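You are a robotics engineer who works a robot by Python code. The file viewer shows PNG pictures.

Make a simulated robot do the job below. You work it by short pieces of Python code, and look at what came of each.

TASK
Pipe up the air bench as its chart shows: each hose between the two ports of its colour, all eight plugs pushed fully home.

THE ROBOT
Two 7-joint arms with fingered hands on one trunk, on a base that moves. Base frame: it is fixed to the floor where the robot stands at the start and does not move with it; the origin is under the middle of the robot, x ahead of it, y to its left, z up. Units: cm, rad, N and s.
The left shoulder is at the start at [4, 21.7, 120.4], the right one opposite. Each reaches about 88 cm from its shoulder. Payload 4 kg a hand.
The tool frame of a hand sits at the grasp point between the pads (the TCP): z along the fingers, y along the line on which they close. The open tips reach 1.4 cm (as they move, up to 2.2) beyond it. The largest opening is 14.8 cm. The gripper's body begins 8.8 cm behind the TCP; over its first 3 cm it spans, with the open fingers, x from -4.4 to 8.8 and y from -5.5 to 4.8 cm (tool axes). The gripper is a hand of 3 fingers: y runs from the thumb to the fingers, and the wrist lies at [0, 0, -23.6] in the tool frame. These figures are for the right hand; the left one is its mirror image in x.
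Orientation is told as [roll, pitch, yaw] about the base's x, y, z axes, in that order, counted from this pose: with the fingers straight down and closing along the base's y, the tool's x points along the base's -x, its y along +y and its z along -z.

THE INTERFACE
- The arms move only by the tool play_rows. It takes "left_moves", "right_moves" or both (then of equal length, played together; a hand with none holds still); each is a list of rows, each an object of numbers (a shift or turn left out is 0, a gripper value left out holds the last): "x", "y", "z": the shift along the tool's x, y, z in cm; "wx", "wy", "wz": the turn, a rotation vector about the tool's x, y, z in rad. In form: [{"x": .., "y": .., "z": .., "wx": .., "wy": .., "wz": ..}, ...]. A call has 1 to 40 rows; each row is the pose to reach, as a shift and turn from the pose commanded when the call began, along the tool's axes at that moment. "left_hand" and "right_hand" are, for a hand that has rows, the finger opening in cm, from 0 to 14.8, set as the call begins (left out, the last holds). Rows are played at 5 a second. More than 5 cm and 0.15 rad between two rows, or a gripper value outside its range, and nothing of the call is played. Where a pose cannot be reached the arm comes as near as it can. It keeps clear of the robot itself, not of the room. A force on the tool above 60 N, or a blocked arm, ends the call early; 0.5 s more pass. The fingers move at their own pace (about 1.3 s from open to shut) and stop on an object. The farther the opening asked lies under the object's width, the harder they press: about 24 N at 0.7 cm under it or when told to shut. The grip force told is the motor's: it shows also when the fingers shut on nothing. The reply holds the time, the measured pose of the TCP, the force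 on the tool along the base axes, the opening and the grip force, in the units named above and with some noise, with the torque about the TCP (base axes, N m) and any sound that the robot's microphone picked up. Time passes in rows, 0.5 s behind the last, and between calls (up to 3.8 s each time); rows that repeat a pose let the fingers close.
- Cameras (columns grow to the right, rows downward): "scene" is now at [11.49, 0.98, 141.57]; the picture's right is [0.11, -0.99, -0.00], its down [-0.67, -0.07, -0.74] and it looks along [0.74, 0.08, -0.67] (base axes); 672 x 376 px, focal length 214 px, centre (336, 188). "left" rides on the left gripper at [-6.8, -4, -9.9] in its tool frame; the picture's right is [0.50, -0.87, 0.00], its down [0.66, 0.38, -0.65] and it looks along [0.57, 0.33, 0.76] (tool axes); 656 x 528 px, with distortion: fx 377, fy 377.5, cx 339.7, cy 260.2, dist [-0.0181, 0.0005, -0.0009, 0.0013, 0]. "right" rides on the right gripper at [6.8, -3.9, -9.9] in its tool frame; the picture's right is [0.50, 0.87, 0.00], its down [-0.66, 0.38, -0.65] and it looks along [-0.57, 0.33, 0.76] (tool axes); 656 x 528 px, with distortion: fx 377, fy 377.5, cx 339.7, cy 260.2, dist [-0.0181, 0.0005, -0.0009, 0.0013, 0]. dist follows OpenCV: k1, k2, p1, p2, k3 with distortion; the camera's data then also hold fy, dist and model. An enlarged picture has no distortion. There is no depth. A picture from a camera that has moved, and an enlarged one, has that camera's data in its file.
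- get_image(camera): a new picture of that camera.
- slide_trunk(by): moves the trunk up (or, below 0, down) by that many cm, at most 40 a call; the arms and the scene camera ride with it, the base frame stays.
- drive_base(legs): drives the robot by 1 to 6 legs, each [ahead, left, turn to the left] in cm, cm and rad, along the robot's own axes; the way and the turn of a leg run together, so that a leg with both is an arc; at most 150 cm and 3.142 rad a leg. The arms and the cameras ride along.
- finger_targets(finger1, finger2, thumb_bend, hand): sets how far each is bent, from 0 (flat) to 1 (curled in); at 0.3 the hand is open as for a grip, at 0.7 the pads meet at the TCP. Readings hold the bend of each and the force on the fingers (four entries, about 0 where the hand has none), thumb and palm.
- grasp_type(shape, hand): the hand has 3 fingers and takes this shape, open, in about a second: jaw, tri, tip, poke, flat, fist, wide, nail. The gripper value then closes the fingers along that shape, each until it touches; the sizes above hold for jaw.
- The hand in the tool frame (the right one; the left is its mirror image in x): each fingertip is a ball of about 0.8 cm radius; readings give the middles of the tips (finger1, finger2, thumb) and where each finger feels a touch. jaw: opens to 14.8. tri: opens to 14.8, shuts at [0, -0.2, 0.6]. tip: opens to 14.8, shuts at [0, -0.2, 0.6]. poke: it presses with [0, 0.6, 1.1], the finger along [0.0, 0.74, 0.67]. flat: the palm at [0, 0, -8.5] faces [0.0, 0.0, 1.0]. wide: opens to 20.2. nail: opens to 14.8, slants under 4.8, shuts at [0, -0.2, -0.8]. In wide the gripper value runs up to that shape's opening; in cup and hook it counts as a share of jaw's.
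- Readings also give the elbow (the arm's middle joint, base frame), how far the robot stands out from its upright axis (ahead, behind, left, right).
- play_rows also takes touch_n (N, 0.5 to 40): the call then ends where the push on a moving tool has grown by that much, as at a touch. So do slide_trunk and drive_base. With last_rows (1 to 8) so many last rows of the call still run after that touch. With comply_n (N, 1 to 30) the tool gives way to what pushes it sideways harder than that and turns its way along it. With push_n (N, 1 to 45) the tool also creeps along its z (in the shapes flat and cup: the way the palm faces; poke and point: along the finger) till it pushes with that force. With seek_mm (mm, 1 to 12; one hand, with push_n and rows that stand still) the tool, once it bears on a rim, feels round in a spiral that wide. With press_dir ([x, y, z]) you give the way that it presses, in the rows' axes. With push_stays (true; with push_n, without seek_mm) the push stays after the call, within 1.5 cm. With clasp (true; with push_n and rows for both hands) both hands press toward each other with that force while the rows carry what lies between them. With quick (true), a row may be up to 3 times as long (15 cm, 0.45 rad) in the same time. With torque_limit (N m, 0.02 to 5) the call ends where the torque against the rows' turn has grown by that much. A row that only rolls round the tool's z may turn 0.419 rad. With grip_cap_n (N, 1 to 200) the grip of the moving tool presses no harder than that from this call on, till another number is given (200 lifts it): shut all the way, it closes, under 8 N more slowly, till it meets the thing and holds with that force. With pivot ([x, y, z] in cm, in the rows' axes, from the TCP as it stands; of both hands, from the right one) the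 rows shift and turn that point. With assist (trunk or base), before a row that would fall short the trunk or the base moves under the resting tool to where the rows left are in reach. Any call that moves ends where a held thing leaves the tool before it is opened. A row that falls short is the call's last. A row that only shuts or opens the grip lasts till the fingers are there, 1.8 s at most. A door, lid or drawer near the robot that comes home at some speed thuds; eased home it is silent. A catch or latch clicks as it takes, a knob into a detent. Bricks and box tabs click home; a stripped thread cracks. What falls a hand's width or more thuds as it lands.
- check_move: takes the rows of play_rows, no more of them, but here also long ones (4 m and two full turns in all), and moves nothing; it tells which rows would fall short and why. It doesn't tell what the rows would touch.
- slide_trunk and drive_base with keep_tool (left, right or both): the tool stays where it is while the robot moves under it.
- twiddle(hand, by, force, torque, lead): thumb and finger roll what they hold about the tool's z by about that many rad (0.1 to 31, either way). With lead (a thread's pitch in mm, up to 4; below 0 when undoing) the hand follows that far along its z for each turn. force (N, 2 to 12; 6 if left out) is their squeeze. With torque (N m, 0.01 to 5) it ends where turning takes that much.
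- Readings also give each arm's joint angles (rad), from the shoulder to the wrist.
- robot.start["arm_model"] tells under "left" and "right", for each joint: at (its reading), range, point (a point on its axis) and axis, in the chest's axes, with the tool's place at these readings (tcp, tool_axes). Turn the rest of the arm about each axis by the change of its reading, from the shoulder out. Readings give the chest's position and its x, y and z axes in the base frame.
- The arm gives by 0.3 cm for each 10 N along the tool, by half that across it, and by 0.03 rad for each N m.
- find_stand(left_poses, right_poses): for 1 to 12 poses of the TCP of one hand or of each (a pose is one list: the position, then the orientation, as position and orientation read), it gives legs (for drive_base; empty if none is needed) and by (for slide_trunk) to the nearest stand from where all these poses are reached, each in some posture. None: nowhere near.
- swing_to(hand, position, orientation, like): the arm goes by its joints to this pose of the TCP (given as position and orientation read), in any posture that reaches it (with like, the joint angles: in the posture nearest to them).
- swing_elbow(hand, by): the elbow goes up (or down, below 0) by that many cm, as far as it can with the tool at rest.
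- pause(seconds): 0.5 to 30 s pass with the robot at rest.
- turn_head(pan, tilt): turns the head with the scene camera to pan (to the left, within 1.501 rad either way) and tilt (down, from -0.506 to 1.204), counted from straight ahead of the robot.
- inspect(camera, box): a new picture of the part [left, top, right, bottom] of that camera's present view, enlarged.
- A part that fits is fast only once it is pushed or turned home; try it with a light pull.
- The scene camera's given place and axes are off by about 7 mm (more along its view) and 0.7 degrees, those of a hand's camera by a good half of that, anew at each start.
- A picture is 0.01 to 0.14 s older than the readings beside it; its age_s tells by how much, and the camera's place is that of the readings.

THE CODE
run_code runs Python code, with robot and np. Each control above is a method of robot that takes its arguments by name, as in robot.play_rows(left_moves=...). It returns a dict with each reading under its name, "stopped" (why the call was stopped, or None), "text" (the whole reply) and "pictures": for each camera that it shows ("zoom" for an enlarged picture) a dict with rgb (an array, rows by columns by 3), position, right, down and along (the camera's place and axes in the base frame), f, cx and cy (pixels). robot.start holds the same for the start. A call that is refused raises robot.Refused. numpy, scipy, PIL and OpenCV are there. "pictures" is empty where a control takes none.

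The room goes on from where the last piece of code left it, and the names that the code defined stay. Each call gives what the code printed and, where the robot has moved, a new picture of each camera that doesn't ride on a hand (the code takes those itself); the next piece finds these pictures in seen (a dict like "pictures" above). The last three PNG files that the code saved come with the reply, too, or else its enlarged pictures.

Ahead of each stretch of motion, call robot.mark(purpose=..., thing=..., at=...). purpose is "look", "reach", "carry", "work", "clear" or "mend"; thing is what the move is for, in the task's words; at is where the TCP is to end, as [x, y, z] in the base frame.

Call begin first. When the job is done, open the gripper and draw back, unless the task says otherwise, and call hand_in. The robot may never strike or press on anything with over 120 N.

Request:
begin()

```text
The code runs in /workdir/runs/start0.
time_s: 0.0
left_position: [34.56, 16.45, 123.53]
left_orientation: [-0.001, 0.001, 0.001]
left_wrist_force: [0.4, 0.1, -0.9]
left_wrist_torque: [-0.02, 0.0, 0.02]
left_finger_gap: 14.8
left_grasp_force: 0.1
left_shape: jaw
left_bend: [0.3, 0.3, 0.3]
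left_finger forces: [0.0, 0.1, 0.0, 0.1, 0.0, 0.0]
left_fingertips: [[-7.11, 4.13, 0.56], [7.1, 4.09, 0.58], [-0.05, -8.16, 0.61]]
left_joint angles: [2.154, 0.675, -1.368, 1.991, -1.784, 2.365, -0.99]
left_elbow: [28.85, 42.14, 137.9]
right_position: [35.92, -13.19, 115.96]
right_orientation: [0.002, 0.001, 0.001]
right_wrist_force: [0.0, -0.4, -0.6]
right_wrist_torque: [-0.02, 0.02, 0.01]
right_finger_gap: 14.78
right_grasp_force: 0.0
right_shape: jaw
right_bend: [0.3, 0.3, 0.3]
right_finger forces: [0.0, 0.0, 0.0, 0.0, 0.0, 0.0]
right_fingertips: [[7.09, 4.11, 0.55], [-7.17, 4.13, 0.57], [-0.02, -8.24, 0.55]]
right_joint angles: [1.869, 0.592, -1.241, 2.107, -1.96, 2.344, 2.327]
right_elbow: [34.23, -39.78, 130.62]
trunk travel left (down, up): [-37.5, 13.1]
robot x, y, heading: [0.13, -0.0, 0.003]
stands out: [44.2, 27.6, 49.1, 46.8]
chest position: [0.47, 0.04, 120.37]
chest axes: [[1.0, 0.0, -0.0041], [0.0, 1.0, -0.0001], [0.0041, 0.0001, 1.0]]
head pan, tilt: [0.106, 0.733]
at 0 s; pictures: scene
```

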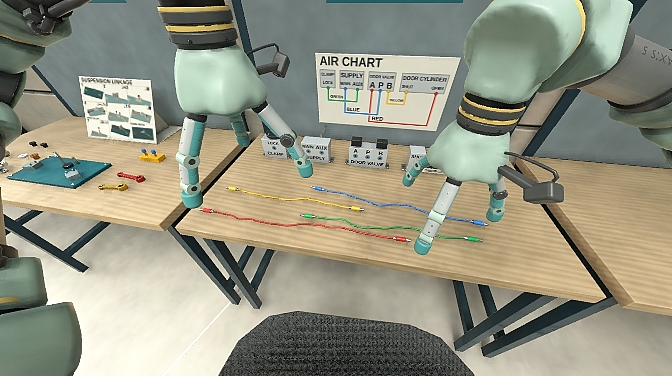

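```python
import numpy as np, cv2
from PIL import Image
print(robot.start.keys())
print(robot.start['arm_model'])
r=robot.inspect(camera='scene', box=[305,45,470,140])
print(r['text'])
print({k:v for k,v in r['pictures']['zoom'].items() if k!='rgb'}, r['pictures']['zoom']['rgb'].shape)
Image.fromarray(r['pictures']['zoom']['rgb']).save('a.png')
r=robot.inspect(camera='scene', box=[250,115,450,185])
Image.fromarray(r['pictures']['zoom']['rgb']).save('b.png')
r=robot.inspect(camera='scene', box=[180,160,520,270])
Image.fromarray(r['pictures']['zoom']['rgb']).save('c.png')
```

```text
dict_keys(['stopped', 'text', 'time_s', 'left_position', 'left_orientation', 'left_wrist_force', 'left_wrist_torque', 'left_finger_gap', 'left_grasp_force', 'left_shape', 'left_bend', 'left_finger forces', 'left_fingertips', 'left_joint angles', 'left_elbow', 'right_position', 'right_orientation', 'right_wrist_force', 'right_wrist_torque', 'right_finger_gap', 'right_grasp_force', 'right_shape', 'right_bend', 'right_finger forces', 'right_fingertips', 'right_joint angles', 'right_elbow', 'trunk travel left (down, up)', 'robot x, y, heading', 'stands out', 'chest position', 'chest axes', 'head pan, tilt', 'pictures', 'arm_model'])
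{'left': {'at': [2.15461, 0.67579, -1.36851, 1.9916, -1.78285, 2.36492, -0.98943], 'range': [[-1.15192, 2.96706], [-0.40143, 2.56563], [-2.56563, 2.56563], [0.03491, 2.51327], [-2.86234, 2.86234], [-2.86234, 2.86234], [-3.00197, 3.00197]], 'point': [[3.51, 14.62, 0.1], [3.51, 21.64, 0.1], [10.63, 28.49, 4.84], [28.42, 42.18, 17.43], [31.57, 34.49, 21.78], [33.43, 16.48, 27.18], [33.46, 16.48, 21.68]], 'axis': [[0.0, -1.0, -0.0001], [-0.5545, -0.0001, 0.8322], [-0.6493, -0.6254, -0.4328], [0.6478, -0.1567, -0.7455], [-0.0985, 0.9532, -0.2859], [0.4721, 0.7243, 0.5026], [-0.0061, 0.0007, 1.0]], 'slides': [False, False, False, False, False, False, False], 'tcp': [33.57, 16.47, 3.61], 'tool_axes': [[-1.0, -0.0005, -0.0061], [-0.0005, 1.0, -0.0007], [0.0061, -0.0007, -1.0]]}, 'right': {'at': [1.86837, 0.59254, -1.24145, 2.10661, -1.9607, 2.34363, 2.32722], 'range': [[-1.15192, 2.96706], [-0.40143, 2.56563], [-2.56563, 2.56563], [0.03491, 2.51327], [-2.86234, 2.86234], [-2.86234, 2.86234], [-3.00197, 3.00197]], 'point': [[3.51, -14.66, 0.09], [3.51, -21.67, 0.09], [12.19, -27.79, 2.79], [33.67, -39.71, 10.49], [35.87, -31.42, 14.29], [34.87, -13.28, 19.48], [34.9, -13.27, 13.98]], 'axis': [[0.0, -1.0, -0.0001], [0.2972, 0.0001, -0.9548], [0.7921, -0.5585, 0.2464], [-0.4537, -0.2685, 0.8498], [-0.0531, 0.96, 0.2749], [-0.5898, 0.6322, -0.5024], [0.0059, 0.002, -1.0]], 'slides': [False, False, False, False, False, False, False], 'tcp': [35.01, -13.24, -4.08], 'tool_axes': [[-1.0, 0.0025, -0.0059], [0.0025, 1.0, 0.002], [0.0059, 0.002, -1.0]]}}
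3.96 times; it has an f, cx and cy of its own
{'position': array([ 11.49,   0.98, 141.57]), 'right': array([ 1.064e-01, -9.943e-01, -3.000e-04]), 'down': array([-0.6687, -0.0714, -0.7401]), 'along': array([ 0.7359,  0.079 , -0.6725]), 'f': 848.7, 'cx': 132.2, 'cy': 566.0, 'age_s': 0.048} (376, 672, 3)
at 0 s; pictures: a.png, b.png, c.png
```

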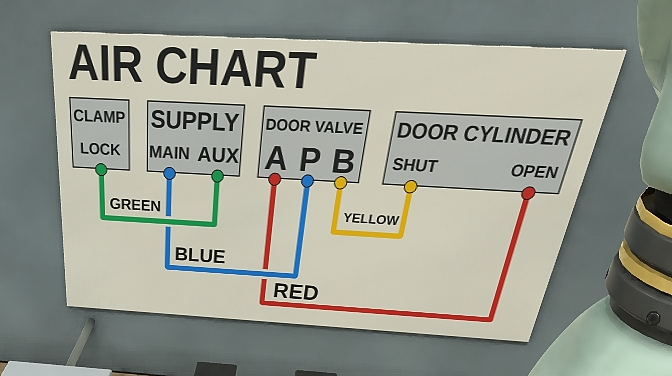

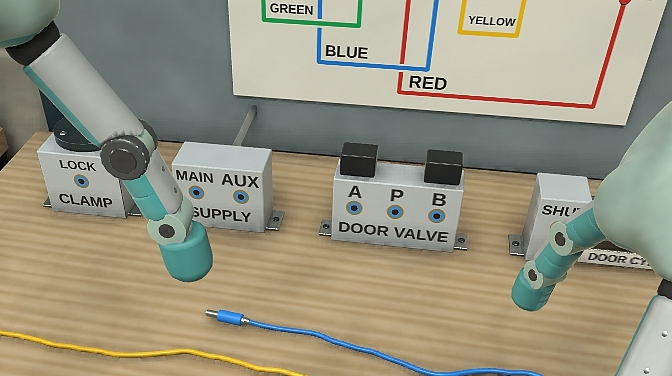

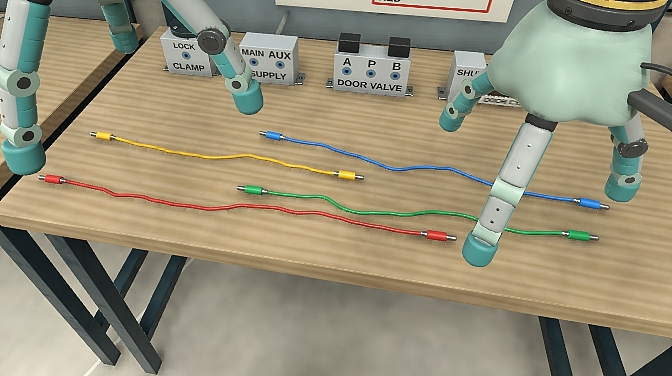

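```python
P0={}
for c in ['left','right','scene']:
    r=robot.get_image(camera=c)
    p=r['pictures'][c]; P0[c]=p
    print({k:v for k,v in p.items() if k!='rgb'})
    Image.fromarray(p['rgb']).save(f'{c}.png')
```

```text
{'position': array([ 41.48,  12.5 , 133.46]), 'right': array([-0.4989, -0.8667,  0.0015]), 'down': array([-0.6552,  0.3782,  0.654 ]), 'along': array([-0.5673,  0.3253, -0.7565]), 'f': 377.0, 'cx': 339.7, 'cy': 260.2, 'fy': 377.5, 'dist': array([-0.0181,  0.0005, -0.0009,  0.0013,  0.    ]), 'model': 'radial', 'age_s': 0.031}
{'position': array([ 28.99, -17.26, 125.8 ]), 'right': array([-0.4989,  0.8667,  0.0015]), 'down': array([0.6576, 0.3773, 0.6521]), 'along': array([ 0.5646,  0.3263, -0.7581]), 'f': 377.0, 'cx': 339.7, 'cy': 260.2, 'fy': 377.5, 'dist': array([-0.0181,  0.0005, -0.0009,  0.0013,  0.    ]), 'model': 'radial', 'age_s': 0.043}
{'position': array([ 11.49,   0.98, 141.57]), 'right': array([ 1.064e-01, -9.943e-01, -3.000e-04]), 'down': array([-0.6687, -0.0714, -0.7401]), 'along': array([ 0.7359,  0.079 , -0.6725]), 'f': 214.4, 'cx': 336.0, 'cy': 188.0, 'age_s': 0.048}
at 0 s; pictures: left.png, right.png, scene.png
```

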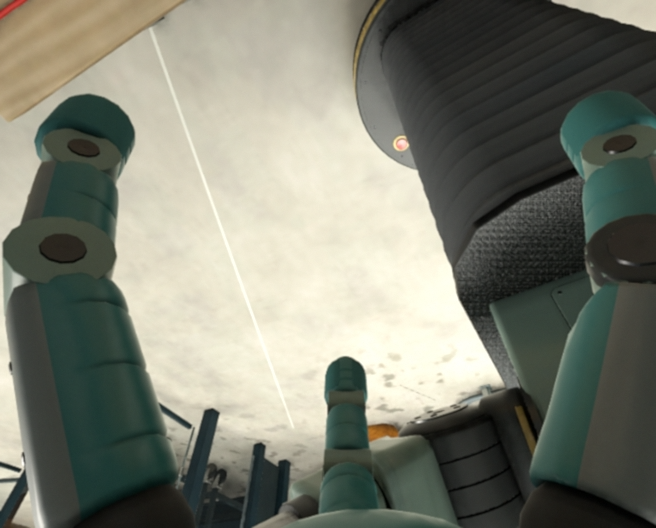

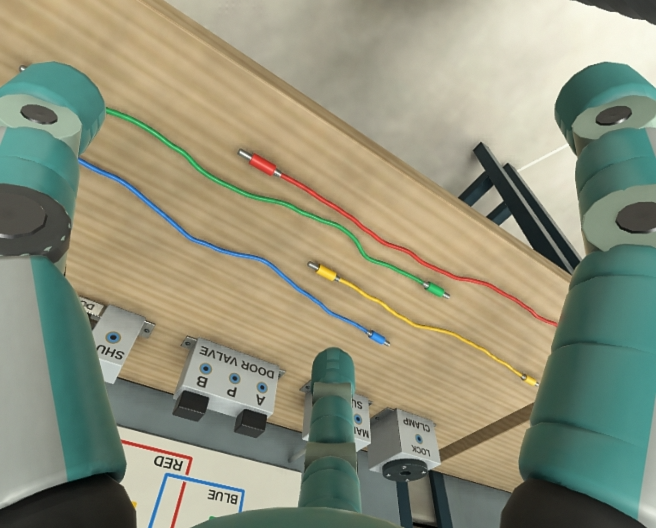

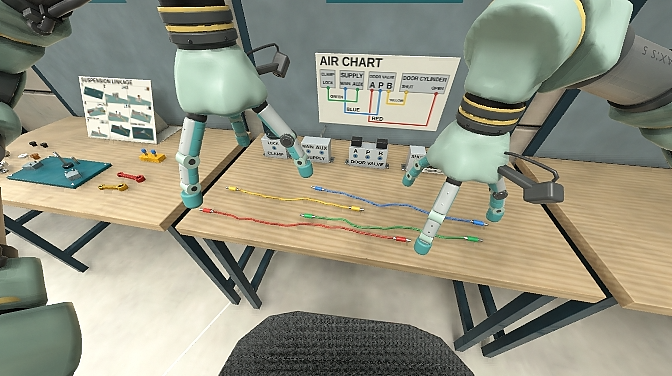

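```python
def zoom(cam, box, name=None):
    r=robot.inspect(camera=cam, box=[int(b) for b in box]); p=r['pictures']['zoom']
    if name: Image.fromarray(p['rgb']).save(name)
    return p
Z={}
Z['r1']=zoom('right',[70,270,290,450],'a.png')
Z['r2']=zoom('right',[220,130,470,360],'b.png')
Z['s1']=zoom('scene',[335,125,447,188],'c.png')
for k in Z: print({kk:v for kk,v in Z[k].items() if kk!='rgb'},Z[k]['rgb'].shape)
```

```text
{'position': array([ 28.99, -17.26, 125.8 ]), 'right': array([-0.4989,  0.8667,  0.0015]), 'down': array([0.6576, 0.3773, 0.6521]), 'along': array([ 0.5646,  0.3263, -0.7581]), 'f': 1085.2, 'cx': 794.9, 'cy': -28.4, 'age_s': 0.043} (527, 656, 3)
{'position': array([ 28.99, -17.26, 125.8 ]), 'right': array([-0.4989,  0.8667,  0.0015]), 'down': array([0.6576, 0.3773, 0.6521]), 'along': array([ 0.5646,  0.3263, -0.7581]), 'f': 861.9, 'cx': 316.2, 'cy': 298.3, 'age_s': 0.043} (527, 656, 3)
{'position': array([ 11.49,   0.98, 141.57]), 'right': array([ 1.064e-01, -9.943e-01, -3.000e-04]), 'down': array([-0.6687, -0.0714, -0.7401]), 'along': array([ 0.7359,  0.079 , -0.6725]), 'f': 1279.8, 'cx': 7.7, 'cy': 376.0, 'age_s': 0.048} (376, 672, 3)
at 0 s; pictures: a.png, b.png, c.png
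```

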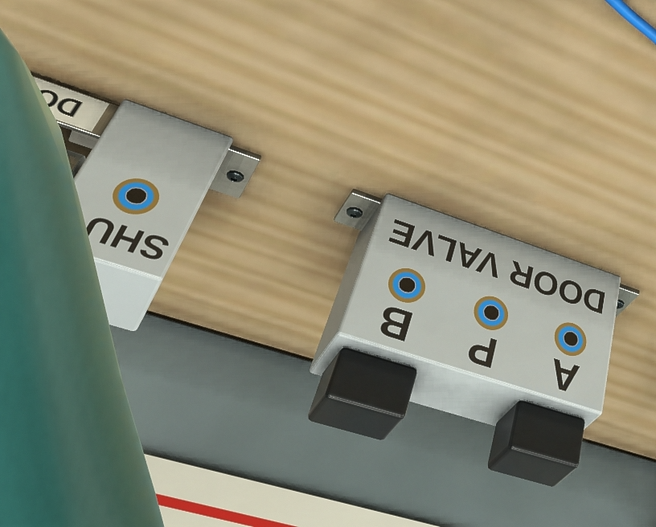

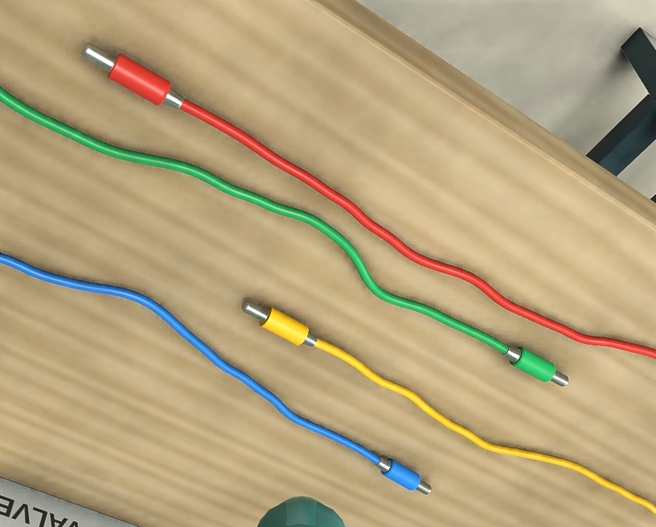

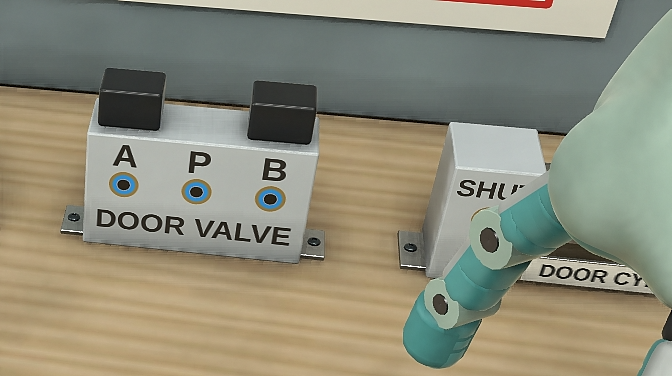

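```python
def ray(p,u,v):
    if 'dist' in p and p.get('dist') is not None:
        K=np.array([[p['f'],0,p['cx']],[0,p['fy'],p['cy']],[0,0,1]])
        x,y=cv2.undistortPoints(np.array([[[u,v]]],float),K,np.array(p['dist'],float))[0,0]
    else:
        x=(u-p['cx'])/p['f']; y=(v-p['cy'])/p['f']
    d=x*np.array(p['right'])+y*np.array(p['down'])+np.array(p['along'])
    return np.array(p['position'],float), d/np.linalg.norm(d)
def tri(rays):
    A=np.zeros((3,3));b=np.zeros(3)
    for o,d in rays:
        M=np.eye(3)-np.outer(d,d);A+=M;b+=M@o
    X=np.linalg.solve(A,b)
    res=[np.linalg.norm((np.eye(3)-np.outer(d,d))@(X-o)) for o,d in rays]
    return X,np.round(res,2)
def onz(p,u,v,z):
    o,d=ray(p,u,v);return o+d*(z-o[2])/d[2]
def proj(p,X):
    d=np.array(X)-p['position'];c=np.array([d@p['right'],d@p['down'],d@p['along']])
    if 'dist' in p and p.get('dist') is not None:
        K=np.array([[p['f'],0,p['cx']],[0,p['fy'],p['cy']],[0,0,1]])
        return cv2.projectPoints(c.reshape(1,3),np.zeros(3),np.zeros(3),K,np.array(p['dist'],float))[0][0,0]
    return np.array([p['cx']+p['f']*c[0]/c[2],p['cy']+p['f']*c[1]/c[2]])
np.set_printoptions(precision=2,suppress=True)
for n,a,b in [('A',(570.5,339),(123.5,184.5)),('P',(491,313),(196,191.5)),('B',(406.5,285.5),(270,199)),('scrR',(354,212),(314,242)),('scr2',(235,176),(410,248)),('cornerR',(388,195),(299,262)),('cornerL',(620,277),(83,241))]:
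    print(n,tri([ray(Z['r1'],*a),ray(Z['s1'],*b)]))
Z['s2']=zoom('scene',[290,175,420,250],'a.png')
Z['s3']=zoom('scene',[190,170,302,233],'b.png')
Z['s4']=zoom('scene',[400,195,512,258],'c.png')
```

```text
A (array([88.38,  0.99, 90.21]), array([0.23, 0.23]))
P (array([88.32, -4.15, 90.03]), array([0.23, 0.23]))
B (array([88.21, -9.37, 89.87]), array([0.21, 0.21]))
scrR (array([ 90.53, -13.41,  84.7 ]), array([0.25, 0.25]))
scr2 (array([ 91.05, -20.56,  84.34]), array([0.23, 0.23]))
cornerR (array([ 87.53, -12.09,  84.94]), array([0.29, 0.29]))
cornerL (array([88.56,  3.67, 84.87]), array([0.27, 0.27]))
at 0 s; pictures: a.png, b.png, c.png
```

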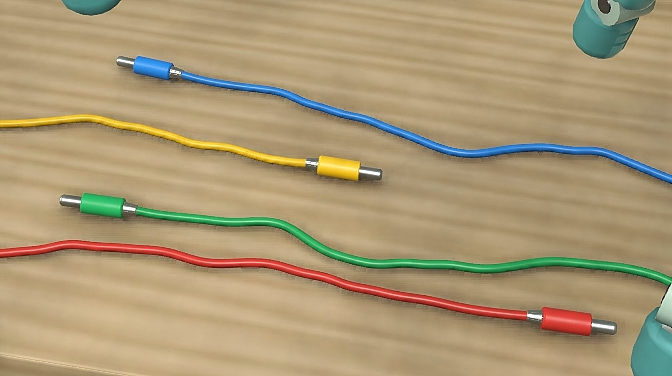

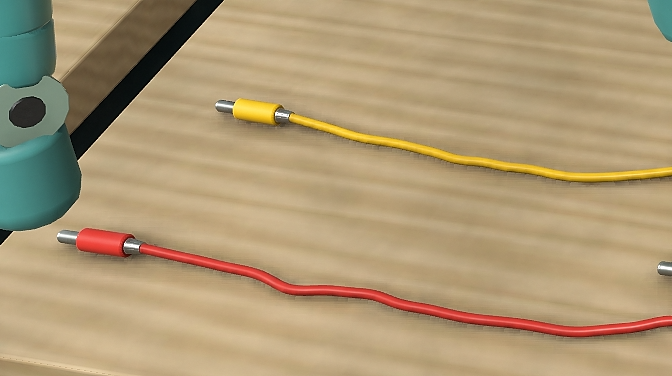

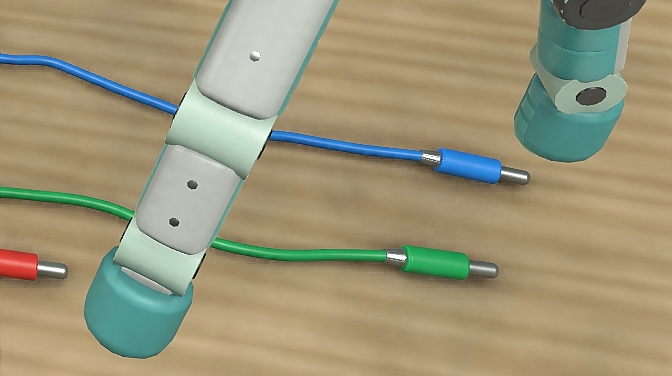

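```python
for n,a,b in [('redtip',(85,49),(616,328)),('redbody',(140,80),(566,321)),('redferr',(181,104),(528,316)),('ytip',(243,304),(382,174)),('ybody',(285,327),(339,168)),('gtip',(568,382),(60,201)),('gbody',(535,365),(102,205)),('btip',(431,490),(117,62)),('bbody',(402,475),(153,68))]:
    print(n,tri([ray(Z['r2'],*a),ray(Z['s2'],*b)]))
z=85.5
def pl(p,pts): 
    q=[onz(p,*a,z) for a in pts]
    d=q[0]-q[-1]
    print(np.array(q)[:,:2].tolist() and np.round(np.array(q)[:,:2],2).tolist(), 'seg',np.round([np.linalg.norm(q[i]-q[i+1]) for i in range(len(q)-1)],2),'ang',np.degrees(np.arctan2(d[1],d[0])))
print('redR');pl(Z['s2'],[(616,328),(591,324),(542,318),(528,316)])
print('yelR');pl(Z['s2'],[(382,174),(359,171),(318,165),(306,163)])
print('grnL');pl(Z['s2'],[(60,201),(81,203),(124,208),(136,210)])
print('bluL');pl(Z['s2'],[(117,62),(134,65),(171,71),(182,73)])
print('yelL');pl(Z['s3'],[(215,106),(234,109),(278,114),(290,117)])
print('redL');pl(Z['s3'],[(57,237),(78,240),(127,245),(141,248)])
print('bluR');pl(Z['s4'],[(530,178),(500,173),(439,161),(421,157)])
print('grnR');pl(Z['s4'],[(498,271),(468,267),(405,259),(386,256)])
s=P0['scene']
for uv in [(176,228),(608,303),(400,267),(250,141),(540,148)]:
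    print(uv,onz(s,*uv,84.8))
Z['s5']=zoom('scene',[245,120,357,183],'a.png')
Z['r3']=zoom('right',[290,370,460,500],'b.png')
Z['s6']=zoom('scene',[160,90,660,370],'c.png')
```

```text
redtip (array([ 50.75, -17.73,  86.  ]), array([0.39, 0.39]))
redbody (array([ 50.96, -14.78,  85.96]), array([0.39, 0.39]))
redferr (array([ 51.09, -12.48,  86.01]), array([0.34, 0.34]))
ytip (array([62.11, -3.48, 85.55]), array([0.38, 0.38]))
ybody (array([62.13, -0.47, 85.9 ]), array([0.31, 0.31]))
gtip (array([56.76, 17.96, 86.37]), array([0.3, 0.3]))
gbody (array([56.66, 15.08, 86.36]), array([0.35, 0.35]))
btip (array([71.06, 16.91, 86.17]), array([0.28, 0.28]))
bbody (array([70.72, 14.07, 86.11]), array([0.29, 0.29]))
redR
[[51.53, -17.78], [51.66, -16.3], [51.79, -13.36], [51.84, -12.51]] seg [1.49 2.95 0.85] ang -93.36695273215689
yelR
[[62.67, -3.44], [62.78, -1.84], [63.04, 1.05], [63.14, 1.9]] seg [1.61 2.89 0.86] ang -95.07284098617534
grnL
[[57.87, 18.34], [57.85, 16.88], [57.72, 13.89], [57.63, 13.05]] seg [1.46 2.99 0.84] ang 87.46892861991303
bluL
[[72.19, 17.18], [71.99, 15.8], [71.61, 12.84], [71.48, 11.96]] seg [1.39 2.98 0.89] ang 82.20749750378424
yelL
[[68.43, 50.27], [68.28, 48.9], [68.12, 45.84], [67.93, 44.94]] seg [1.38 3.07 0.92] ang 84.69380973382638
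redL
[[56.54, 53.94], [56.44, 52.58], [56.38, 49.52], [56.25, 48.59]] seg [1.36 3.06 0.94] ang 86.9030009217772
bluR
[[60.33, -43.91], [60.52, -42.42], [61.04, -39.39], [61.22, -38.5]] seg [1.51 3.07 0.91] ang -99.33507950169454
grnR
[[53.89, -39.79], [53.98, -38.36], [54.14, -35.3], [54.23, -34.38]] seg [1.44 3.06 0.92] ang -93.58339230251177
(176, 228) [48.74 57.56 84.8 ]
(608, 303) [ 38.67 -63.8   84.8 ]
(400, 267) [ 42.79 -13.68  84.8 ]
(250, 141) [104.95  55.9   84.8 ]
(540, 148) [113.61 -89.66  84.8 ]
at 0 s; pictures: a.png, b.png, c.png
```

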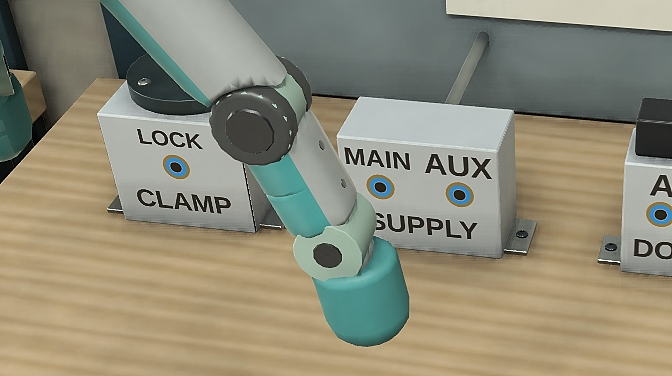

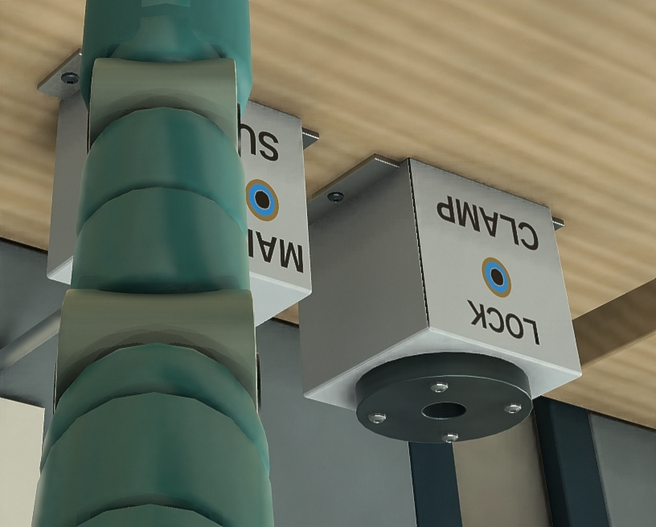

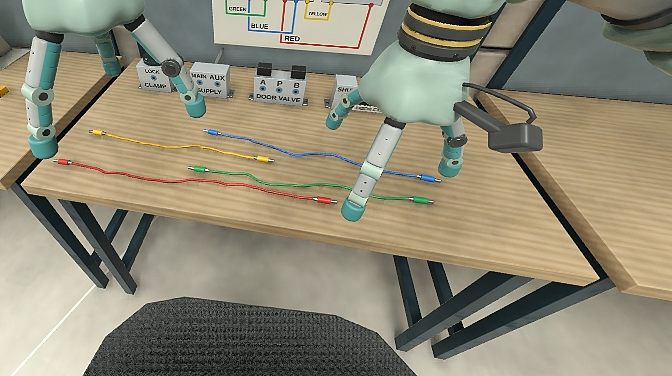

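```python
print('LOCK',tri([ray(Z['r3'],496,277),ray(Z['s5'],176,167)]))
print('MAIN',tri([ray(Z['r3'],262,200),ray(Z['s5'],381,187)]))
print('clamp corner',tri([ray(Z['r3'],410,158),ray(Z['s5'],253,232)]))
print('clamp corner2',tri([ray(Z['r3'],549,208),ray(Z['s5'],125,220)]))
print('clamp top',tri([ray(Z['r3'],582,374),ray(Z['s5'],97,113)]))
print('AUX',onz(Z['s5'],460,195,90.4),'MAIN',onz(Z['s5'],381,187,90.4),'LOCK',onz(Z['s5'],176,167,90.4),'A',onz(Z['s5'],660,214,90.4))
print('SHUT',onz(Z['r1'],135.5,196,90.0))
import json
print(robot.start['text'])
help(robot)
```

```text
LOCK (array([89.92, 36.88, 90.8 ]), array([0.24, 0.24]))
MAIN (array([88.98, 21.29, 90.71]), array([0.24, 0.24]))
clamp corner (array([89.93, 31.91, 85.31]), array([0.29, 0.29]))
clamp corner2 (array([90.22, 42.07, 85.54]), array([0.24, 0.24]))
clamp top (array([90.2 , 42.07, 94.75]), array([0.29, 0.29]))
AUX [89.46 15.55 90.4 ] MAIN [89.9  21.46 90.4 ] LOCK [90.98 37.27 90.4 ] A [88.54  1.01 90.4 ]
SHUT [ 86.56 -24.28  90.  ]
time_s: 0.0
left_position: [34.56, 16.45, 123.53]
left_orientation: [-0.001, 0.001, 0.001]
left_wrist_force: [0.4, 0.1, -0.9]
left_wrist_torque: [-0.02, 0.0, 0.02]
left_finger_gap: 14.8
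left_grasp_force: 0.1
left_shape: jaw
left_bend: [0.3, 0.3, 0.3]
left_finger forces: [0.0, 0.1, 0.0, 0.1, 0.0, 0.0]
left_fingertips: [[-7.11, 4.13, 0.56], [7.1, 4.09, 0.58], [-0.05, -8.16, 0.61]]
left_joint angles: [2.154, 0.675, -1.368, 1.991, -1.784, 2.365, -0.99]
left_elbow: [28.85, 42.14, 137.9]
right_position: [35.92, -13.19, 115.96]
right_orientation: [0.002, 0.001, 0.001]
right_wrist_force: [0.0, -0.4, -0.6]
right_wrist_torque: [-0.02, 0.02, 0.01]
right_finger_gap: 14.78
right_grasp_force: 0.0
right_shape: jaw
right_bend: [0.3, 0.3, 0.3]
right_finger forces: [0.0, 0.0, 0.0, 0.0, 0.0, 0.0]
right_fingertips: [[7.09, 4.11, 0.55], [-7.17, 4.13, 0.57], [-0.02, -8.24, 0.55]]
right_joint angles: [1.869, 0.592, -1.241, 2.107, -1.96, 2.344, 2.327]
right_elbow: [34.23, -39.78, 130.62]
trunk travel left (down, up): [-37.5, 13.1]
robot x, y, heading: [0.13, -0.0, 0.003]
stands out: [44.2, 27.6, 49.1, 46.8]
chest position: [0.47, 0.04, 120.37]
chest axes: [[1.0, 0.0, -0.0041], [0.0, 1.0, -0.0001], [0.0041, 0.0001, 1.0]]
head pan, tilt: [0.106, 0.733]
Help on Robot in module __main__ object:

class Robot(builtins.object)
 |  Methods defined here:
 |
 |  __getattr__(self, name)
 |
 |  __init__(self)
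 |      Initialize self.  See help(type(self)) for accurate signature.
 |
 |  ----------------------------------------------------------------------
 |  Data descriptors defined here:
 |
 |  __dict__
 |      dictionary for instance variables
 |
 |  __weakref__
 |      list of weak references to the object
 |
 |  ----------------------------------------------------------------------
 |  Data and other attributes defined here:
 |
 |  Refused = <class '__main__.Refused'>
at 0 s; pictures: none, as the robot has not moved
```

```python
Z['h1']=zoom('scene',[150,40,350,220],'a.png')
Z['h2']=zoom('scene',[380,110,580,270],'b.png')
Z['h3']=zoom('right',[260,335,410,528],'c.png')
```

```text
at 0 s; pictures: a.png, b.png, c.png
```

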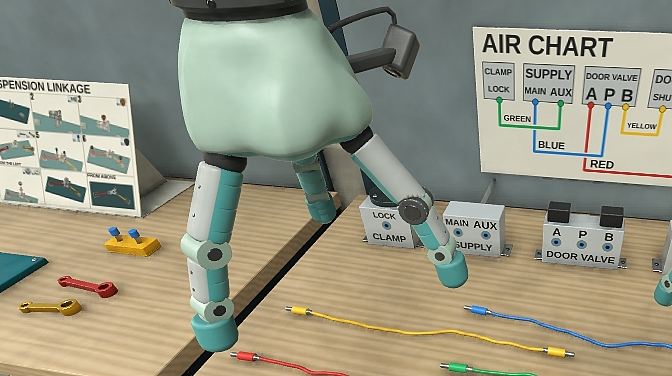

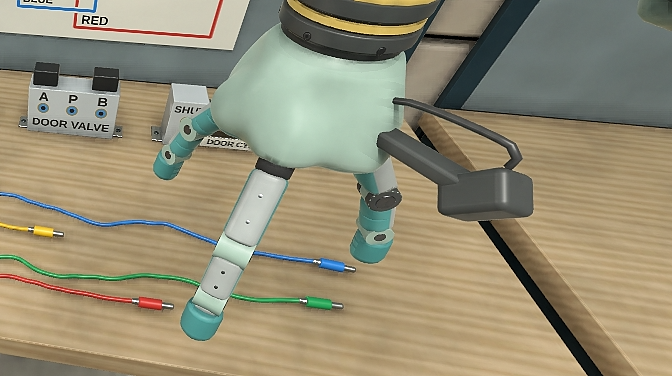

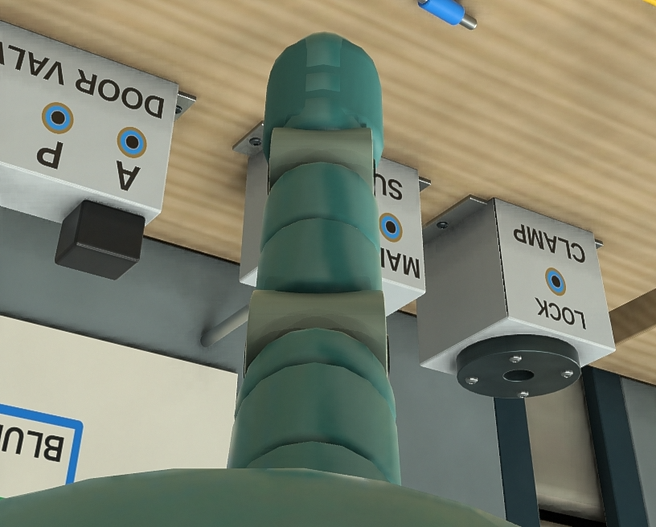

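```python
from scipy.spatial.transform import Rotation as Rot
from scipy.optimize import least_squares
R0=np.diag([-1.,1,-1])
def o2R(o): return Rot.from_euler('xyz',o).as_matrix()@R0
def R2o(R): return Rot.from_matrix(R@R0).as_euler('xyz')
S=robot.start
Rr=o2R(S['right_orientation']);pr=np.array(S['right_position'])
p=P0['right']
print('cam in tool',Rr.T@(p['position']-pr), [np.round(Rr.T@p[k],4).tolist() for k in ['right','down','along']])
def toolray(u,v):
    o,d=ray(p,u,v);return Rr.T@(o-pr),Rr.T@d
for nm,ang,sg,pts in [('f1',30,-1,[(613,115),(641,216)]),('th',270,1,[(40,114),(12,218)])]:
    e=np.array([np.cos(np.radians(ang)),np.sin(np.radians(ang)),0]);n=np.array([-e[1],e[0],0])
    for uv in pts:
        o,d=toolray(*uv);t=(sg*1.05-o@n)/(d@n);X=o+t*d
        print(nm,'r',X@e,'z',X[2])
AM=S['arm_model']
def fk(side,q):
    m=AM[side];T=np.eye(4);pts=[]
    for i in range(7):
        a=np.array(m['axis'][i]);a/=np.linalg.norm(a);c=np.array(m['point'][i])
        pts.append((T@np.r_[c,1])[:3])
        R=Rot.from_rotvec(a*(q[i]-m['at'][i])).as_matrix();Ti=np.eye(4);Ti[:3,:3]=R;Ti[:3,3]=c-R@c;T=T@Ti
    return (T@np.r_[m['tcp'],1])[:3],T[:3,:3]@np.array(m['tool_axes']).T,np.array(pts)
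for s in ['left','right']:
    a,b,c=fk(s,S[s+'_joint angles']);print(a,c, np.linalg.norm(c[3]-c[1]),np.linalg.norm(c[5]-c[3]))
# trunk front from left camera
for uv in [(383,40),(410,160),(455,260),(470,235),(520,200),(580,178),(355,60),(380,150)]:
    o,d=ray(P0['left'],*uv); print(uv,o,d,[ (o+d*(z-o[2])/d[2]).round(1).tolist() for z in (100,85,30)])
```

```text
cam in tool [ 6.94 -4.04 -9.84] [[0.498, 0.8672, 0.0007], [-0.6573, 0.3779, -0.652], [-0.5657, 0.3242, 0.7582]]
f1 r 7.950582083835597 z -0.9809124783564531
f1 r 6.744302003525493 z -4.287336645285106
th r 8.404009072228543 z -1.4301632487958553
th r 7.113908415338006 z -4.585164795222711
[33.6  16.44  3.61] [[ 3.51 14.62  0.1 ]
 [ 3.51 21.64  0.1 ]
 [10.64 28.48  4.84]
 [28.44 42.16 17.42]
 [31.59 34.47 21.78]
 [33.45 16.46 27.18]
 [33.48 16.46 21.68]] 36.64326108052615 27.940161144666014
[ 34.98 -13.23  -4.06] [[  3.51 -14.66   0.09]
 [  3.51 -21.67   0.09]
 [ 12.19 -27.79   2.8 ]
 [ 33.67 -39.69  10.51]
 [ 35.86 -31.4   14.32]
 [ 34.84 -13.26  19.5 ]
 [ 34.87 -13.25  14.  ]] 36.65006411515051 27.942887781852804
(383, 40) [ 41.48  12.5  133.46] [-0.21  0.   -0.98] [[34.4, 12.6, 100.0], [31.2, 12.7, 85.0], [19.6, 12.9, 30.0]]
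(410, 160) [ 41.48  12.5  133.46] [-0.46  0.06 -0.88] [[24.0, 14.8, 100.0], [16.1, 15.8, 85.0], [-12.6, 19.5, 30.0]]
(455, 260) [ 41.48  12.5  133.46] [-0.69  0.06 -0.72] [[9.6, 15.2, 100.0], [-4.6, 16.3, 85.0], [-57.0, 20.7, 30.0]]
(470, 235) [ 41.48  12.5  133.46] [-0.66  0.   -0.75] [[12.3, 12.5, 100.0], [-0.7, 12.5, 85.0], [-48.6, 12.5, 30.0]]
(520, 200) [ 41.48  12.5  133.46] [-0.63 -0.13 -0.77] [[14.2, 6.6, 100.0], [1.9, 4.0, 85.0], [-42.9, -5.6, 30.0]]
(580, 178) [ 41.48  12.5  133.46] [-0.62 -0.26 -0.74] [[13.8, 0.9, 100.0], [1.4, -4.4, 85.0], [-44.1, -23.5, 30.0]]
(355, 60) [ 41.48  12.5  133.46] [-0.21  0.08 -0.97] [[34.2, 15.2, 100.0], [31.0, 16.4, 85.0], [19.1, 20.8, 30.0]]
(380, 150) [ 41.48  12.5  133.46] [-0.41  0.12 -0.9 ] [[26.3, 16.8, 100.0], [19.5, 18.8, 85.0], [-5.4, 25.8, 30.0]]
at 0 s; pictures: none, as the robot has not moved
```

```python
def unit(v): v=np.array(v,float);return v/np.linalg.norm(v)
def ef(side): 
    a=np.radians(240 if side=='right' else 300);return np.array([np.cos(a),np.sin(a),0])
def es(side):
    a=np.radians(330 if side=='right' else 210);return np.array([np.cos(a),np.sin(a),0])
def gripR(side,psi,th=17,rho=7):
    psi,th,rho=np.radians([psi,th,rho])
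    F=np.array([np.cos(psi),np.sin(psi),0]);U=np.array([0,0,1.]);L=np.cross(U,F)
    out=-L if side=='right' else L
    U2=np.cos(rho)*U+np.sin(rho)*out; o2=np.cos(rho)*out-np.sin(rho)*U
    z=-np.cos(th)*U2+np.sin(th)*F; f=np.cos(th)*F+np.sin(th)*U2
    return np.array([f,o2,z]).T@np.array([ef(side),es(side),[0,0,1]])
def row(p0,R0_,p,R):
    d=R0_.T@(np.array(p)-p0);w=Rot.from_matrix(R0_.T@R).as_rotvec()
    return dict(x=float(d[0]),y=float(d[1]),z=float(d[2]),wx=float(w[0]),wy=float(w[1]),wz=float(w[2]))
from scipy.spatial.transform import Slerp
picks={'blue':{'left':((71.8,14.3),82),'right':((60.8,-41),-99)},'yellow':{'left':((68.2,47.4),85),'right':((62.9,-.4),-95)},
       'green':{'left':((57.8,15.4),87),'right':((54,-37),-94)},'red':{'left':((56.4,51),87),'right':((51.7,-14.8),-93)}}
ports={'LOCK':(90.5,37),'MAIN':(89.4,21.4),'AUX':(89,15.5),'A':(88.4,1),'P':(88.2,-4.15),'B':(88,-9.4),'SHUT':(86.6,-24.3),'OPEN':(85,-45)}
dest={'blue':('MAIN','P'),'yellow':('B','SHUT'),'green':('LOCK','AUX'),'red':('A','OPEN')}
def test(stand,verbose=False):
    bx,by,bh=stand;Rb=Rot.from_euler('z',bh).as_matrix()
    for col in picks:
        mv={}
        for i,s in enumerate(['left','right']):
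            p0=np.array(S[s+'_position']);Rs=o2R(S[s+'_orientation'])
            (x,y),psi=picks[col][s];px,py=ports[dest[col][i]]
            W=[((x,y,98),gripR(s,psi)),((x,y,86),gripR(s,psi)),((x,y,98),gripR(s,psi)),((px-10,py,93),gripR(s,-4.7)),((px-2,py,90.3),gripR(s,-4.7))]
            W=[(Rb.T@(np.array(p)-[bx,by,0]),Rb.T@R) for p,R in W]
            mid=((p0+W[0][0])/2+[0,0,3], o2R([0,0,1.9]) if s=='left' else o2R([0,0,-.2]))
            mv[s+'_moves']=[row(p0,Rs,*w) for w in [mid]+W]
        r=robot.check_move(**mv);print(col,r['text'])
test((22,2,0))
```

```text
blue left hand would fall short: row 2, 3, 4, 5 (row 2: joint 7 at its end (1 is at the shoulder); short by 1.4 cm and 0.349 rad; another posture of the arm reaches the last pose; with assist the robot looks for a place from which the rows are in reach)
left fingertips at the last pose, as now bent (base frame): [[59.0, 23.7, 87.4], [64.8, 11.2, 90.9], [72.6, 23.1, 91.5]]
right fingertips at the last pose, as now bent (base frame): [[57.2, -9.5, 87.2], [65.0, 1.9, 90.8], [70.7, -11.1, 91.3]]
yellow left hand would fall short: row 2, 3, 4, 5 (row 2: joint 3, 7 at its end (1 is at the shoulder); short by 4.5 cm and 0.925 rad; another posture of the arm reaches the last pose; with assist the robot looks for a place from which the rows are in reach)
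left fingertips at the last pose, as now bent (base frame): [[57.6, -7.1, 87.4], [63.4, -19.6, 90.9], [71.2, -7.7, 91.5]]
right fingertips at the last pose, as now bent (base frame): [[55.5, -29.6, 87.2], [63.3, -18.3, 90.8], [69.0, -31.3, 91.3]]
green every row is in reach
left fingertips at the last pose, as now bent (base frame): [[60.1, 39.3, 87.4], [65.9, 26.8, 90.9], [73.7, 38.7, 91.5]]
right fingertips at the last pose, as now bent (base frame): [[58.1, 10.2, 87.2], [65.9, 21.5, 90.8], [71.6, 8.5, 91.3]]
red left hand would fall short: row 2, 3, 4, 5 (row 2: joint 3, 7 at its end (1 is at the shoulder); short by 5.1 cm and 1.012 rad; another posture of the arm reaches the last pose; with assist the robot looks for a place from which the rows are in reach)
right hand would fall short: row 2, 3, 4, 5 (row 2: joint 4, 7 at its end (1 is at the shoulder); short by 2.9 cm and 0.122 rad; another posture of the arm reaches the last pose; with assist the robot looks for a place from which the rows are in reach)
left fingertips at the last pose, as now bent (base frame): [[58.0, 3.3, 87.4], [63.8, -9.2, 90.9], [71.6, 2.7, 91.5]]
right fingertips at the last pose, as now bent (base frame): [[53.9, -50.3, 87.2], [61.6, -39.0, 90.8], [67.3, -52.0, 91.4]]
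at 0 s; pictures: scene
```

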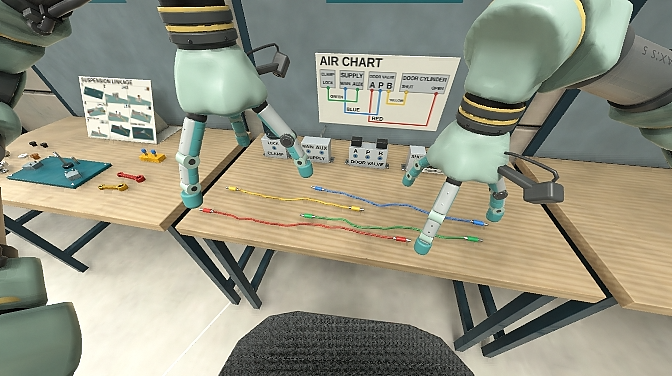

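```python
CH=np.array([0.47,0.04,120.37])
def ik(side,p,R,q0,qref=None,w=0.3,free7=True):
    rg=np.array(AM[side]['range'],float).copy()
    if free7: rg[6]=[-9,9]
    qref=np.array(q0 if qref is None else qref)
    def f(q):
        a,b,_=fk(side,q)
        return np.r_[a-p,30*Rot.from_matrix(b@R.T).as_rotvec(),w*(q-qref)*[1,1,1,.3,.3,.3,0.05]]
    s=least_squares(f,np.clip(q0,rg[:,0]+1e-3,rg[:,1]-1e-3),bounds=(rg[:,0],rg[:,1]))
    return s.x,np.linalg.norm(s.fun[:6])
def analyse(stand,dz=0):
    bx,by,bh=stand;Rb=Rot.from_euler('z',bh).as_matrix()
    for i,s in enumerate(['left','right']):
        qn=np.array([1.2,0.6,-0.9,1.6,-1.2,2.0,1.5]); qn=np.array(S[s+'_joint angles']);qn[6]=2.3
        for col in picks:
            (x,y),psi=picks[col][s];px,py=ports[dest[col][i]]
            for nm,(p,R) in [('pick',((x,y,86),gripR(s,psi))),('port',((px-2,py,90.3),gripR(s,-4.7)))]:
                pc=Rb.T@(np.array(p)-[bx,by,0])-CH-[0,0,dz]
                q,e=ik(s,pc,Rb.T@R,qn)
                print(s,col,nm,q,round(e,2),'elbow',fk(s,q)[2][3]+CH)
analyse((22,2,0))
```

```text
left blue pick [ 1.46  0.36 -1.82  1.74 -2.53  1.9   2.8 ] 0.0 elbow [ 38.94  31.74 116.05]
left blue port [ 1.48  0.56 -1.67  1.28 -2.06  1.3   0.85] 0.0 elbow [ 36.29  38.66 117.26]
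left yellow pick [ 1.5   1.15 -1.88  1.85 -2.49  1.57  2.39] 0.0 elbow [ 21.52  53.78 118.35]
left yellow port [ 1.44 -0.16 -1.62  0.8  -2.2   1.4   1.07] 0.01 elbow [ 39.27  12.96 115.87]
left green pick [ 1.46  0.39 -1.91  2.23 -2.6   2.03  3.28] 0.0 elbow [ 38.51  32.98 115.72]
left green port [ 1.46  0.74 -1.64  1.05 -1.88  1.29  0.4 ] 0.0 elbow [ 32.87  43.97 117.15]
left red pick [ 1.52  1.46 -1.97  2.17 -2.62  1.58  2.44] 0.0 elbow [ 10.58  57.69 119.  ]
left red port [ 1.47  0.14 -1.66  1.13 -2.19  1.38  1.12] 0.0 elbow [ 40.35  23.81 116.51]
right blue pick [ 1.32  1.23 -1.7   2.1  -2.65  1.83  2.64] 0.0 elbow [ 18.58 -55.   116.42]
right blue port [ 1.38  0.3  -1.5   1.29 -2.4   1.54  1.18] 0.0 elbow [ 39.16 -29.69 114.08]
right yellow pick [ 1.35  0.12 -1.71  1.8  -2.66  2.23  3.11] 0.0 elbow [ 39.64 -22.97 112.1 ]
right yellow port [ 1.37  0.74 -1.49  1.44 -2.25  1.43  0.94] 0.0 elbow [ 32.44 -44.07 115.01]
right green pick [ 1.29  1.27 -1.76  2.39 -2.79  1.92  2.77] 0.0 elbow [ 17.08 -55.59 116.15]
right green port [ 1.38 -0.32 -1.42  0.53 -2.44  1.49  1.07] 0.01 elbow [ 37.28  -7.43 114.76]
right red pick [ 1.3   0.49 -1.81  2.44 -2.83  2.33  3.3 ] 0.0 elbow [ 36.27 -36.12 110.93]
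right red port [ 1.35  0.99 -1.46  1.14 -1.98  1.35  0.38] 0.0 elbow [ 26.19 -50.44 115.99]
at 0 s; pictures: none, as the robot has not moved
```

```python
def analyse(stand,qn,dz=0,gr=gripR,w=0.3):
    bx,by,bh=stand;Rb=Rot.from_euler('z',bh).as_matrix()
    for i,s in enumerate(['left','right']):
        for col in picks:
            (x,y),psi=picks[col][s];px,py=ports[dest[col][i]]
            for nm,(p,R) in [('pick',((x,y,86),gr(s,psi))),('port',((px-2,py,90.3),gr(s,-4.7)))]:
                pc=Rb.T@(np.array(p)-[bx,by,0])-CH-[0,0,dz]
                q,e=ik(s,pc,Rb.T@R,np.array(qn),w=w)
                print(s,col,nm,q,round(e,2),'elbow',fk(s,q)[2][3]+CH+[0,0,dz])
analyse((22,2,0),[1.4,0.6,-1.6,1.8,-0.3,-1.8,0.])
print()
analyse((22,2,0),[1.0,0.4,-1.0,1.8,-2,2.2,2.],dz=5)
```

```text
left blue pick [ 1.35  0.38 -1.66  1.74  1.84 -2.07  0.92] 0.0 elbow [ 38.2   32.3  112.77]
left blue port [ 1.4   0.57 -1.52  1.28  1.76 -1.4  -1.54] 0.0 elbow [ 35.99  38.71 115.16]
left yellow pick [ 1.33  1.16 -1.66  1.85  1.58 -1.67  0.17] 0.0 elbow [ 20.76  53.97 116.21]
left yellow port [ 1.39 -0.16 -1.49  0.81  1.64 -1.48 -1.26] 0.01 elbow [ 39.05  12.95 114.42]
left green pick [ 1.36  0.42 -1.79  2.23  1.97 -2.21  1.55] 0.0 elbow [ 37.66  33.83 112.66]
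left green port [ 1.39  0.74 -1.49  1.05  1.91 -1.37 -1.99] 0.0 elbow [ 32.66  43.97 115.65]
left red pick [ 1.29  1.47 -1.72  2.17  1.47 -1.61  0.23] 0.0 elbow [ 10.21  57.72 118.23]
left red port [ 1.39  0.14 -1.51  1.13  1.66 -1.49 -1.23] 0.0 elbow [ 40.04  23.85 114.33]
right blue pick [ 1.32  1.23 -1.7   2.1   1.64 -1.83  0.66] 0.0 elbow [ 18.58 -55.   116.41]
right blue port [ 1.4   0.3  -1.53  1.29  1.65 -1.51 -1.06] 0.0 elbow [ 39.23 -29.73 114.55]
right yellow pick [ 0.24 -0.4  -0.45  1.83  0.59 -2.86  0.47] 6.38 elbow [14.77 -6.16 89.03]
right yellow port [ 1.4   0.74 -1.54  1.44  1.72 -1.4  -1.38] 0.0 elbow [ 32.53 -44.1  115.67]
right green pick [ 1.29  1.27 -1.76  2.39  1.59 -1.92  0.87] 0.0 elbow [ 17.05 -55.59 116.1 ]
right green port [ 1.39 -0.31 -1.47  0.53  1.6  -1.47 -1.21] 0.01 elbow [ 37.34  -7.47 114.99]
right red pick [ 1.34  0.48 -1.86  2.44  1.99 -2.25  1.85] 0.0 elbow [ 36.75 -35.8  112.17]
right red port [ 1.38  0.99 -1.52  1.14  1.94 -1.32 -2.01] 0.0 elbow [ 26.25 -50.46 116.46]

left blue pick [ 1.19  0.36 -1.59  1.67 -2.86  2.08  2.59] 0.0 elbow [ 36.75  31.84 112.6 ]
left blue port [ 1.06  0.47 -0.98  1.23 -2.66  1.66  0.54] 0.0 elbow [ 34.23  35.89 110.45]
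left yellow pick [ 0.78  1.07 -1.04  1.77 -2.84  1.83  2.1 ] 0.0 elbow [ 18.94  52.56 112.6 ]
left yellow port [ 1.18 -0.23 -1.1   0.71 -2.82  1.57  0.84] 0.01 elbow [ 36.84  10.85 113.39]
left green pick [ 1.23  0.42 -1.82  2.15 -2.86  2.18  3.1 ] 0.01 elbow [ 36.4   33.87 113.51]
left green port [ 1.08  0.64 -0.93  0.98 -2.45  1.56  0.2 ] 0.0 elbow [ 32.1   41.43 112.75]
left red pick [ 0.69  1.4  -1.21  2.09 -2.73  1.57  2.43] 0.0 elbow [ 10.44  57.23 119.38]
left red port [ 1.11  0.07 -1.08  1.07 -2.82  1.69  0.79] 0.0 elbow [ 37.49  21.42 110.64]
right blue pick [ 0.8   1.16 -1.2   2.02 -2.86  1.93  2.51] 0.0 elbow [ 16.98 -54.08 114.46]
right blue port [ 1.08  0.22 -1.06  1.23 -2.86  1.76  0.91] 0.0 elbow [ 36.63 -27.11 109.73]
right yellow pick [ 1.19  0.12 -1.67  1.73 -2.86  2.27  3.01] 0.0 elbow [ 37.88 -23.03 111.6 ]
right yellow port [ 0.99  0.64 -0.96  1.39 -2.66  1.68  0.69] 0.0 elbow [ 30.84 -41.36 110.21]
right green pick [ 1.16  1.22 -1.79  2.31 -2.86  1.8   2.85] 0.02 elbow [ 17.8  -54.92 118.84]
right green port [ 1.27 -0.4  -1.17  0.34 -2.68  1.4   0.97] 0.06 elbow [ 35.42  -4.81 116.97]
right red pick [ 1.26  0.47 -1.95  2.35 -2.86  2.16  3.4 ] 0.01 elbow [ 35.88 -35.72 114.19]
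right red port [ 0.99  0.88 -0.89  1.08 -2.35  1.51  0.24] 0.0 elbow [ 25.99 -48.38 113.48]
at 0 s; pictures: none, as the robot has not moved
```

```python
def ef(side): 
    a=np.radians(60 if side=='right' else 120);return np.array([np.cos(a),np.sin(a),0])
def gripR(side,psi,th=17,rho=5):
    psi,th,rho=np.radians([psi,th,rho])
    F=np.array([np.cos(psi),np.sin(psi),0]);U=np.array([0,0,1.]);L=np.cross(U,F)
    out=L if side=='right' else -L      # camera / paired-finger side
    U2=np.cos(rho)*U+np.sin(rho)*out; o2=np.cos(rho)*out-np.sin(rho)*U
    z=-np.cos(th)*U2+np.sin(th)*F; f=np.cos(th)*F+np.sin(th)*U2
    return np.array([f,o2,z]).T@np.array([ef(side),es(side),[0,0,1]])
print(np.linalg.det(gripR('right',0)),np.linalg.det(gripR('left',0)),R2o(gripR('right',-95)),R2o(gripR('left',85)))
analyse((22,2,0),[1.5,0.6,-1.6,1.8,-2.3,1.8,-1.],gr=gripR)
def test(stand,cols):
    bx,by,bh=stand;Rb=Rot.from_euler('z',bh).as_matrix()
    for col in cols:
      for i,s in enumerate(['left','right']):
        mv={}
        for i2,s2 in enumerate(['left','right']):
            p0=np.array(S[s2+'_position']);Rs=o2R(S[s2+'_orientation'])
            (x,y),psi=picks[col][s2];px,py=ports[dest[col][i2]];sg=1 if s2=='left' else -1
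            W=[((x,y,98),gripR(s2,psi)),((x,y,86),gripR(s2,psi)),((x,y,98),gripR(s2,psi))]
            if s2==s: W+=[((px-10,py,93),gripR(s2,-4.7)),((px-2,py,90.3),gripR(s2,-4.7))]
            else: W+=[((px-14,py+sg*12,95),gripR(s2,-4.7))]*2
            W=[(Rb.T@(np.array(p)-[bx,by,0]),Rb.T@R) for p,R in W]
            mv[s2+'_moves']=[row(p0,Rs,*w) for w in W]
        r=robot.check_move(**mv);print(stand,col,s,[l for l in r['text'].split('\n') if 'fingertips' not in l])
test((22,2,0),picks)
```

```text
1.0 0.9999999999999999 [0.3  0.07 2.55] [ 0.3  -0.07  0.41]
left blue pick [ 1.4   0.31 -1.7   1.52 -2.5   2.09 -0.67] 0.0 elbow [ 39.09  29.95 114.  ]
left blue port [ 1.45  0.49 -1.61  1.3  -2.37  1.54 -2.29] 0.0 elbow [ 37.41  36.12 116.38]
left yellow pick [ 1.39  1.05 -1.71  1.66 -2.48  1.85 -1.06] 0.0 elbow [ 24.42  51.82 116.43]
left yellow port [ 1.43 -0.34 -1.61  0.53 -2.39  1.58 -2.25] 0.01 elbow [ 37.04   6.54 115.9 ]
left green pick [ 1.37  0.42 -1.75  2.07 -2.5   2.14 -0.17] 0.0 elbow [ 37.7   33.96 113.07]
left green port [ 1.44  0.71 -1.6   1.16 -2.21  1.41 -2.6 ] 0.0 elbow [ 33.49  43.08 116.75]
left red pick [ 1.36  1.36 -1.75  2.03 -2.54  1.82 -0.94] 0.0 elbow [ 14.2   56.77 117.79]
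left red port [ 1.45  0.02 -1.62  1.03 -2.43  1.63 -2.14] 0.0 elbow [ 40.27  19.48 115.9 ]
right blue pick [ 1.38  1.15 -1.73  1.92 -2.48  1.93 -0.71] 0.0 elbow [ 21.37 -53.67 116.7 ]
right blue port [ 1.45  0.18 -1.62  1.18 -2.47  1.68 -2.01] 0.0 elbow [ 40.18 -25.3  116.07]
right yellow pick [ 1.37  0.12 -1.71  1.64 -2.41  2.13 -0.16] 0.0 elbow [ 39.83 -23.05 112.98]
right yellow port [ 1.45  0.65 -1.62  1.45 -2.4   1.57 -2.16] 0.0 elbow [ 34.6  -41.42 116.7 ]
right green pick [ 1.35  1.2  -1.77  2.24 -2.58  1.98 -0.55] 0.0 elbow [ 19.6  -54.54 116.47]
right green port [ 1.42 -0.4  -1.57  0.45 -2.45  1.59 -2.12] 2.0 elbow [ 36.09  -4.59 115.77]
right red pick [ 1.34  0.53 -1.78  2.3  -2.51  2.14  0.07] 0.0 elbow [ 36.07 -37.39 112.39]
right red port [ 1.44  0.96 -1.61  1.26 -2.19  1.38 -2.58] 0.0 elbow [ 27.26 -49.77 117.34]
(22, 2, 0) blue left ['right hand would fall short: row 4, 5 (row 4: joint 5, 7 at its end (1 is at the shoulder); short by 5.2 cm and 0.855 rad; another posture of the arm reaches the last pose; with assist the robot looks for a place from which the rows are in reach)']
(22, 2, 0) blue right ['right hand would fall short: row 4, 5 (row 4: joint 5, 7 at its end (1 is at the shoulder); short by 8.7 cm and 0.995 rad; another posture of the arm reaches the last pose; with assist the robot looks for a place from which the rows are in reach)']
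(22, 2, 0) yellow left ['right hand would fall short: row 4, 5 (row 4: joint 5, 7 at its end (1 is at the shoulder); short by 4.6 cm and 0.593 rad; another posture of the arm reaches the last pose; with assist the robot looks for a place from which the rows are in reach)']
(22, 2, 0) yellow right ['right hand would fall short: row 4, 5 (row 4: joint 5, 7 at its end (1 is at the shoulder); short by 4.8 cm and 0.838 rad; another posture of the arm reaches the last pose; with assist the robot looks for a place from which the rows are in reach)']
(22, 2, 0) green left ['right hand would fall short: row 4, 5 (row 4: joint 5, 7 at its end (1 is at the shoulder); short by 11.0 cm and 1.134 rad; another posture of the arm reaches the last pose; with assist the robot looks for a place from which the rows are in reach)']
(22, 2, 0) green right ['right hand would fall short: row 4, 5 (row 4: joint 5, 7 at its end (1 is at the shoulder); short by 14.9 cm and 1.222 rad; no clear posture reaches the last pose from here; it does with the base 10.0 cm ahead and 0.0 to the left; it does with the tool turned by [0.419, -0.279, 0.157] rad about the base axes; with assist the robot looks for a place from which the rows are in reach)']
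(22, 2, 0) red left ['every row is in reach']
(22, 2, 0) red right ['right hand would fall short: row 4, 5 (row 4: joint 5, 7 at its end (1 is at the shoulder); short by 2.3 cm and 0.332 rad; another posture of the arm reaches the last pose; with assist the robot looks for a place from which the rows are in reach)']
at 0 s; pictures: scene
```

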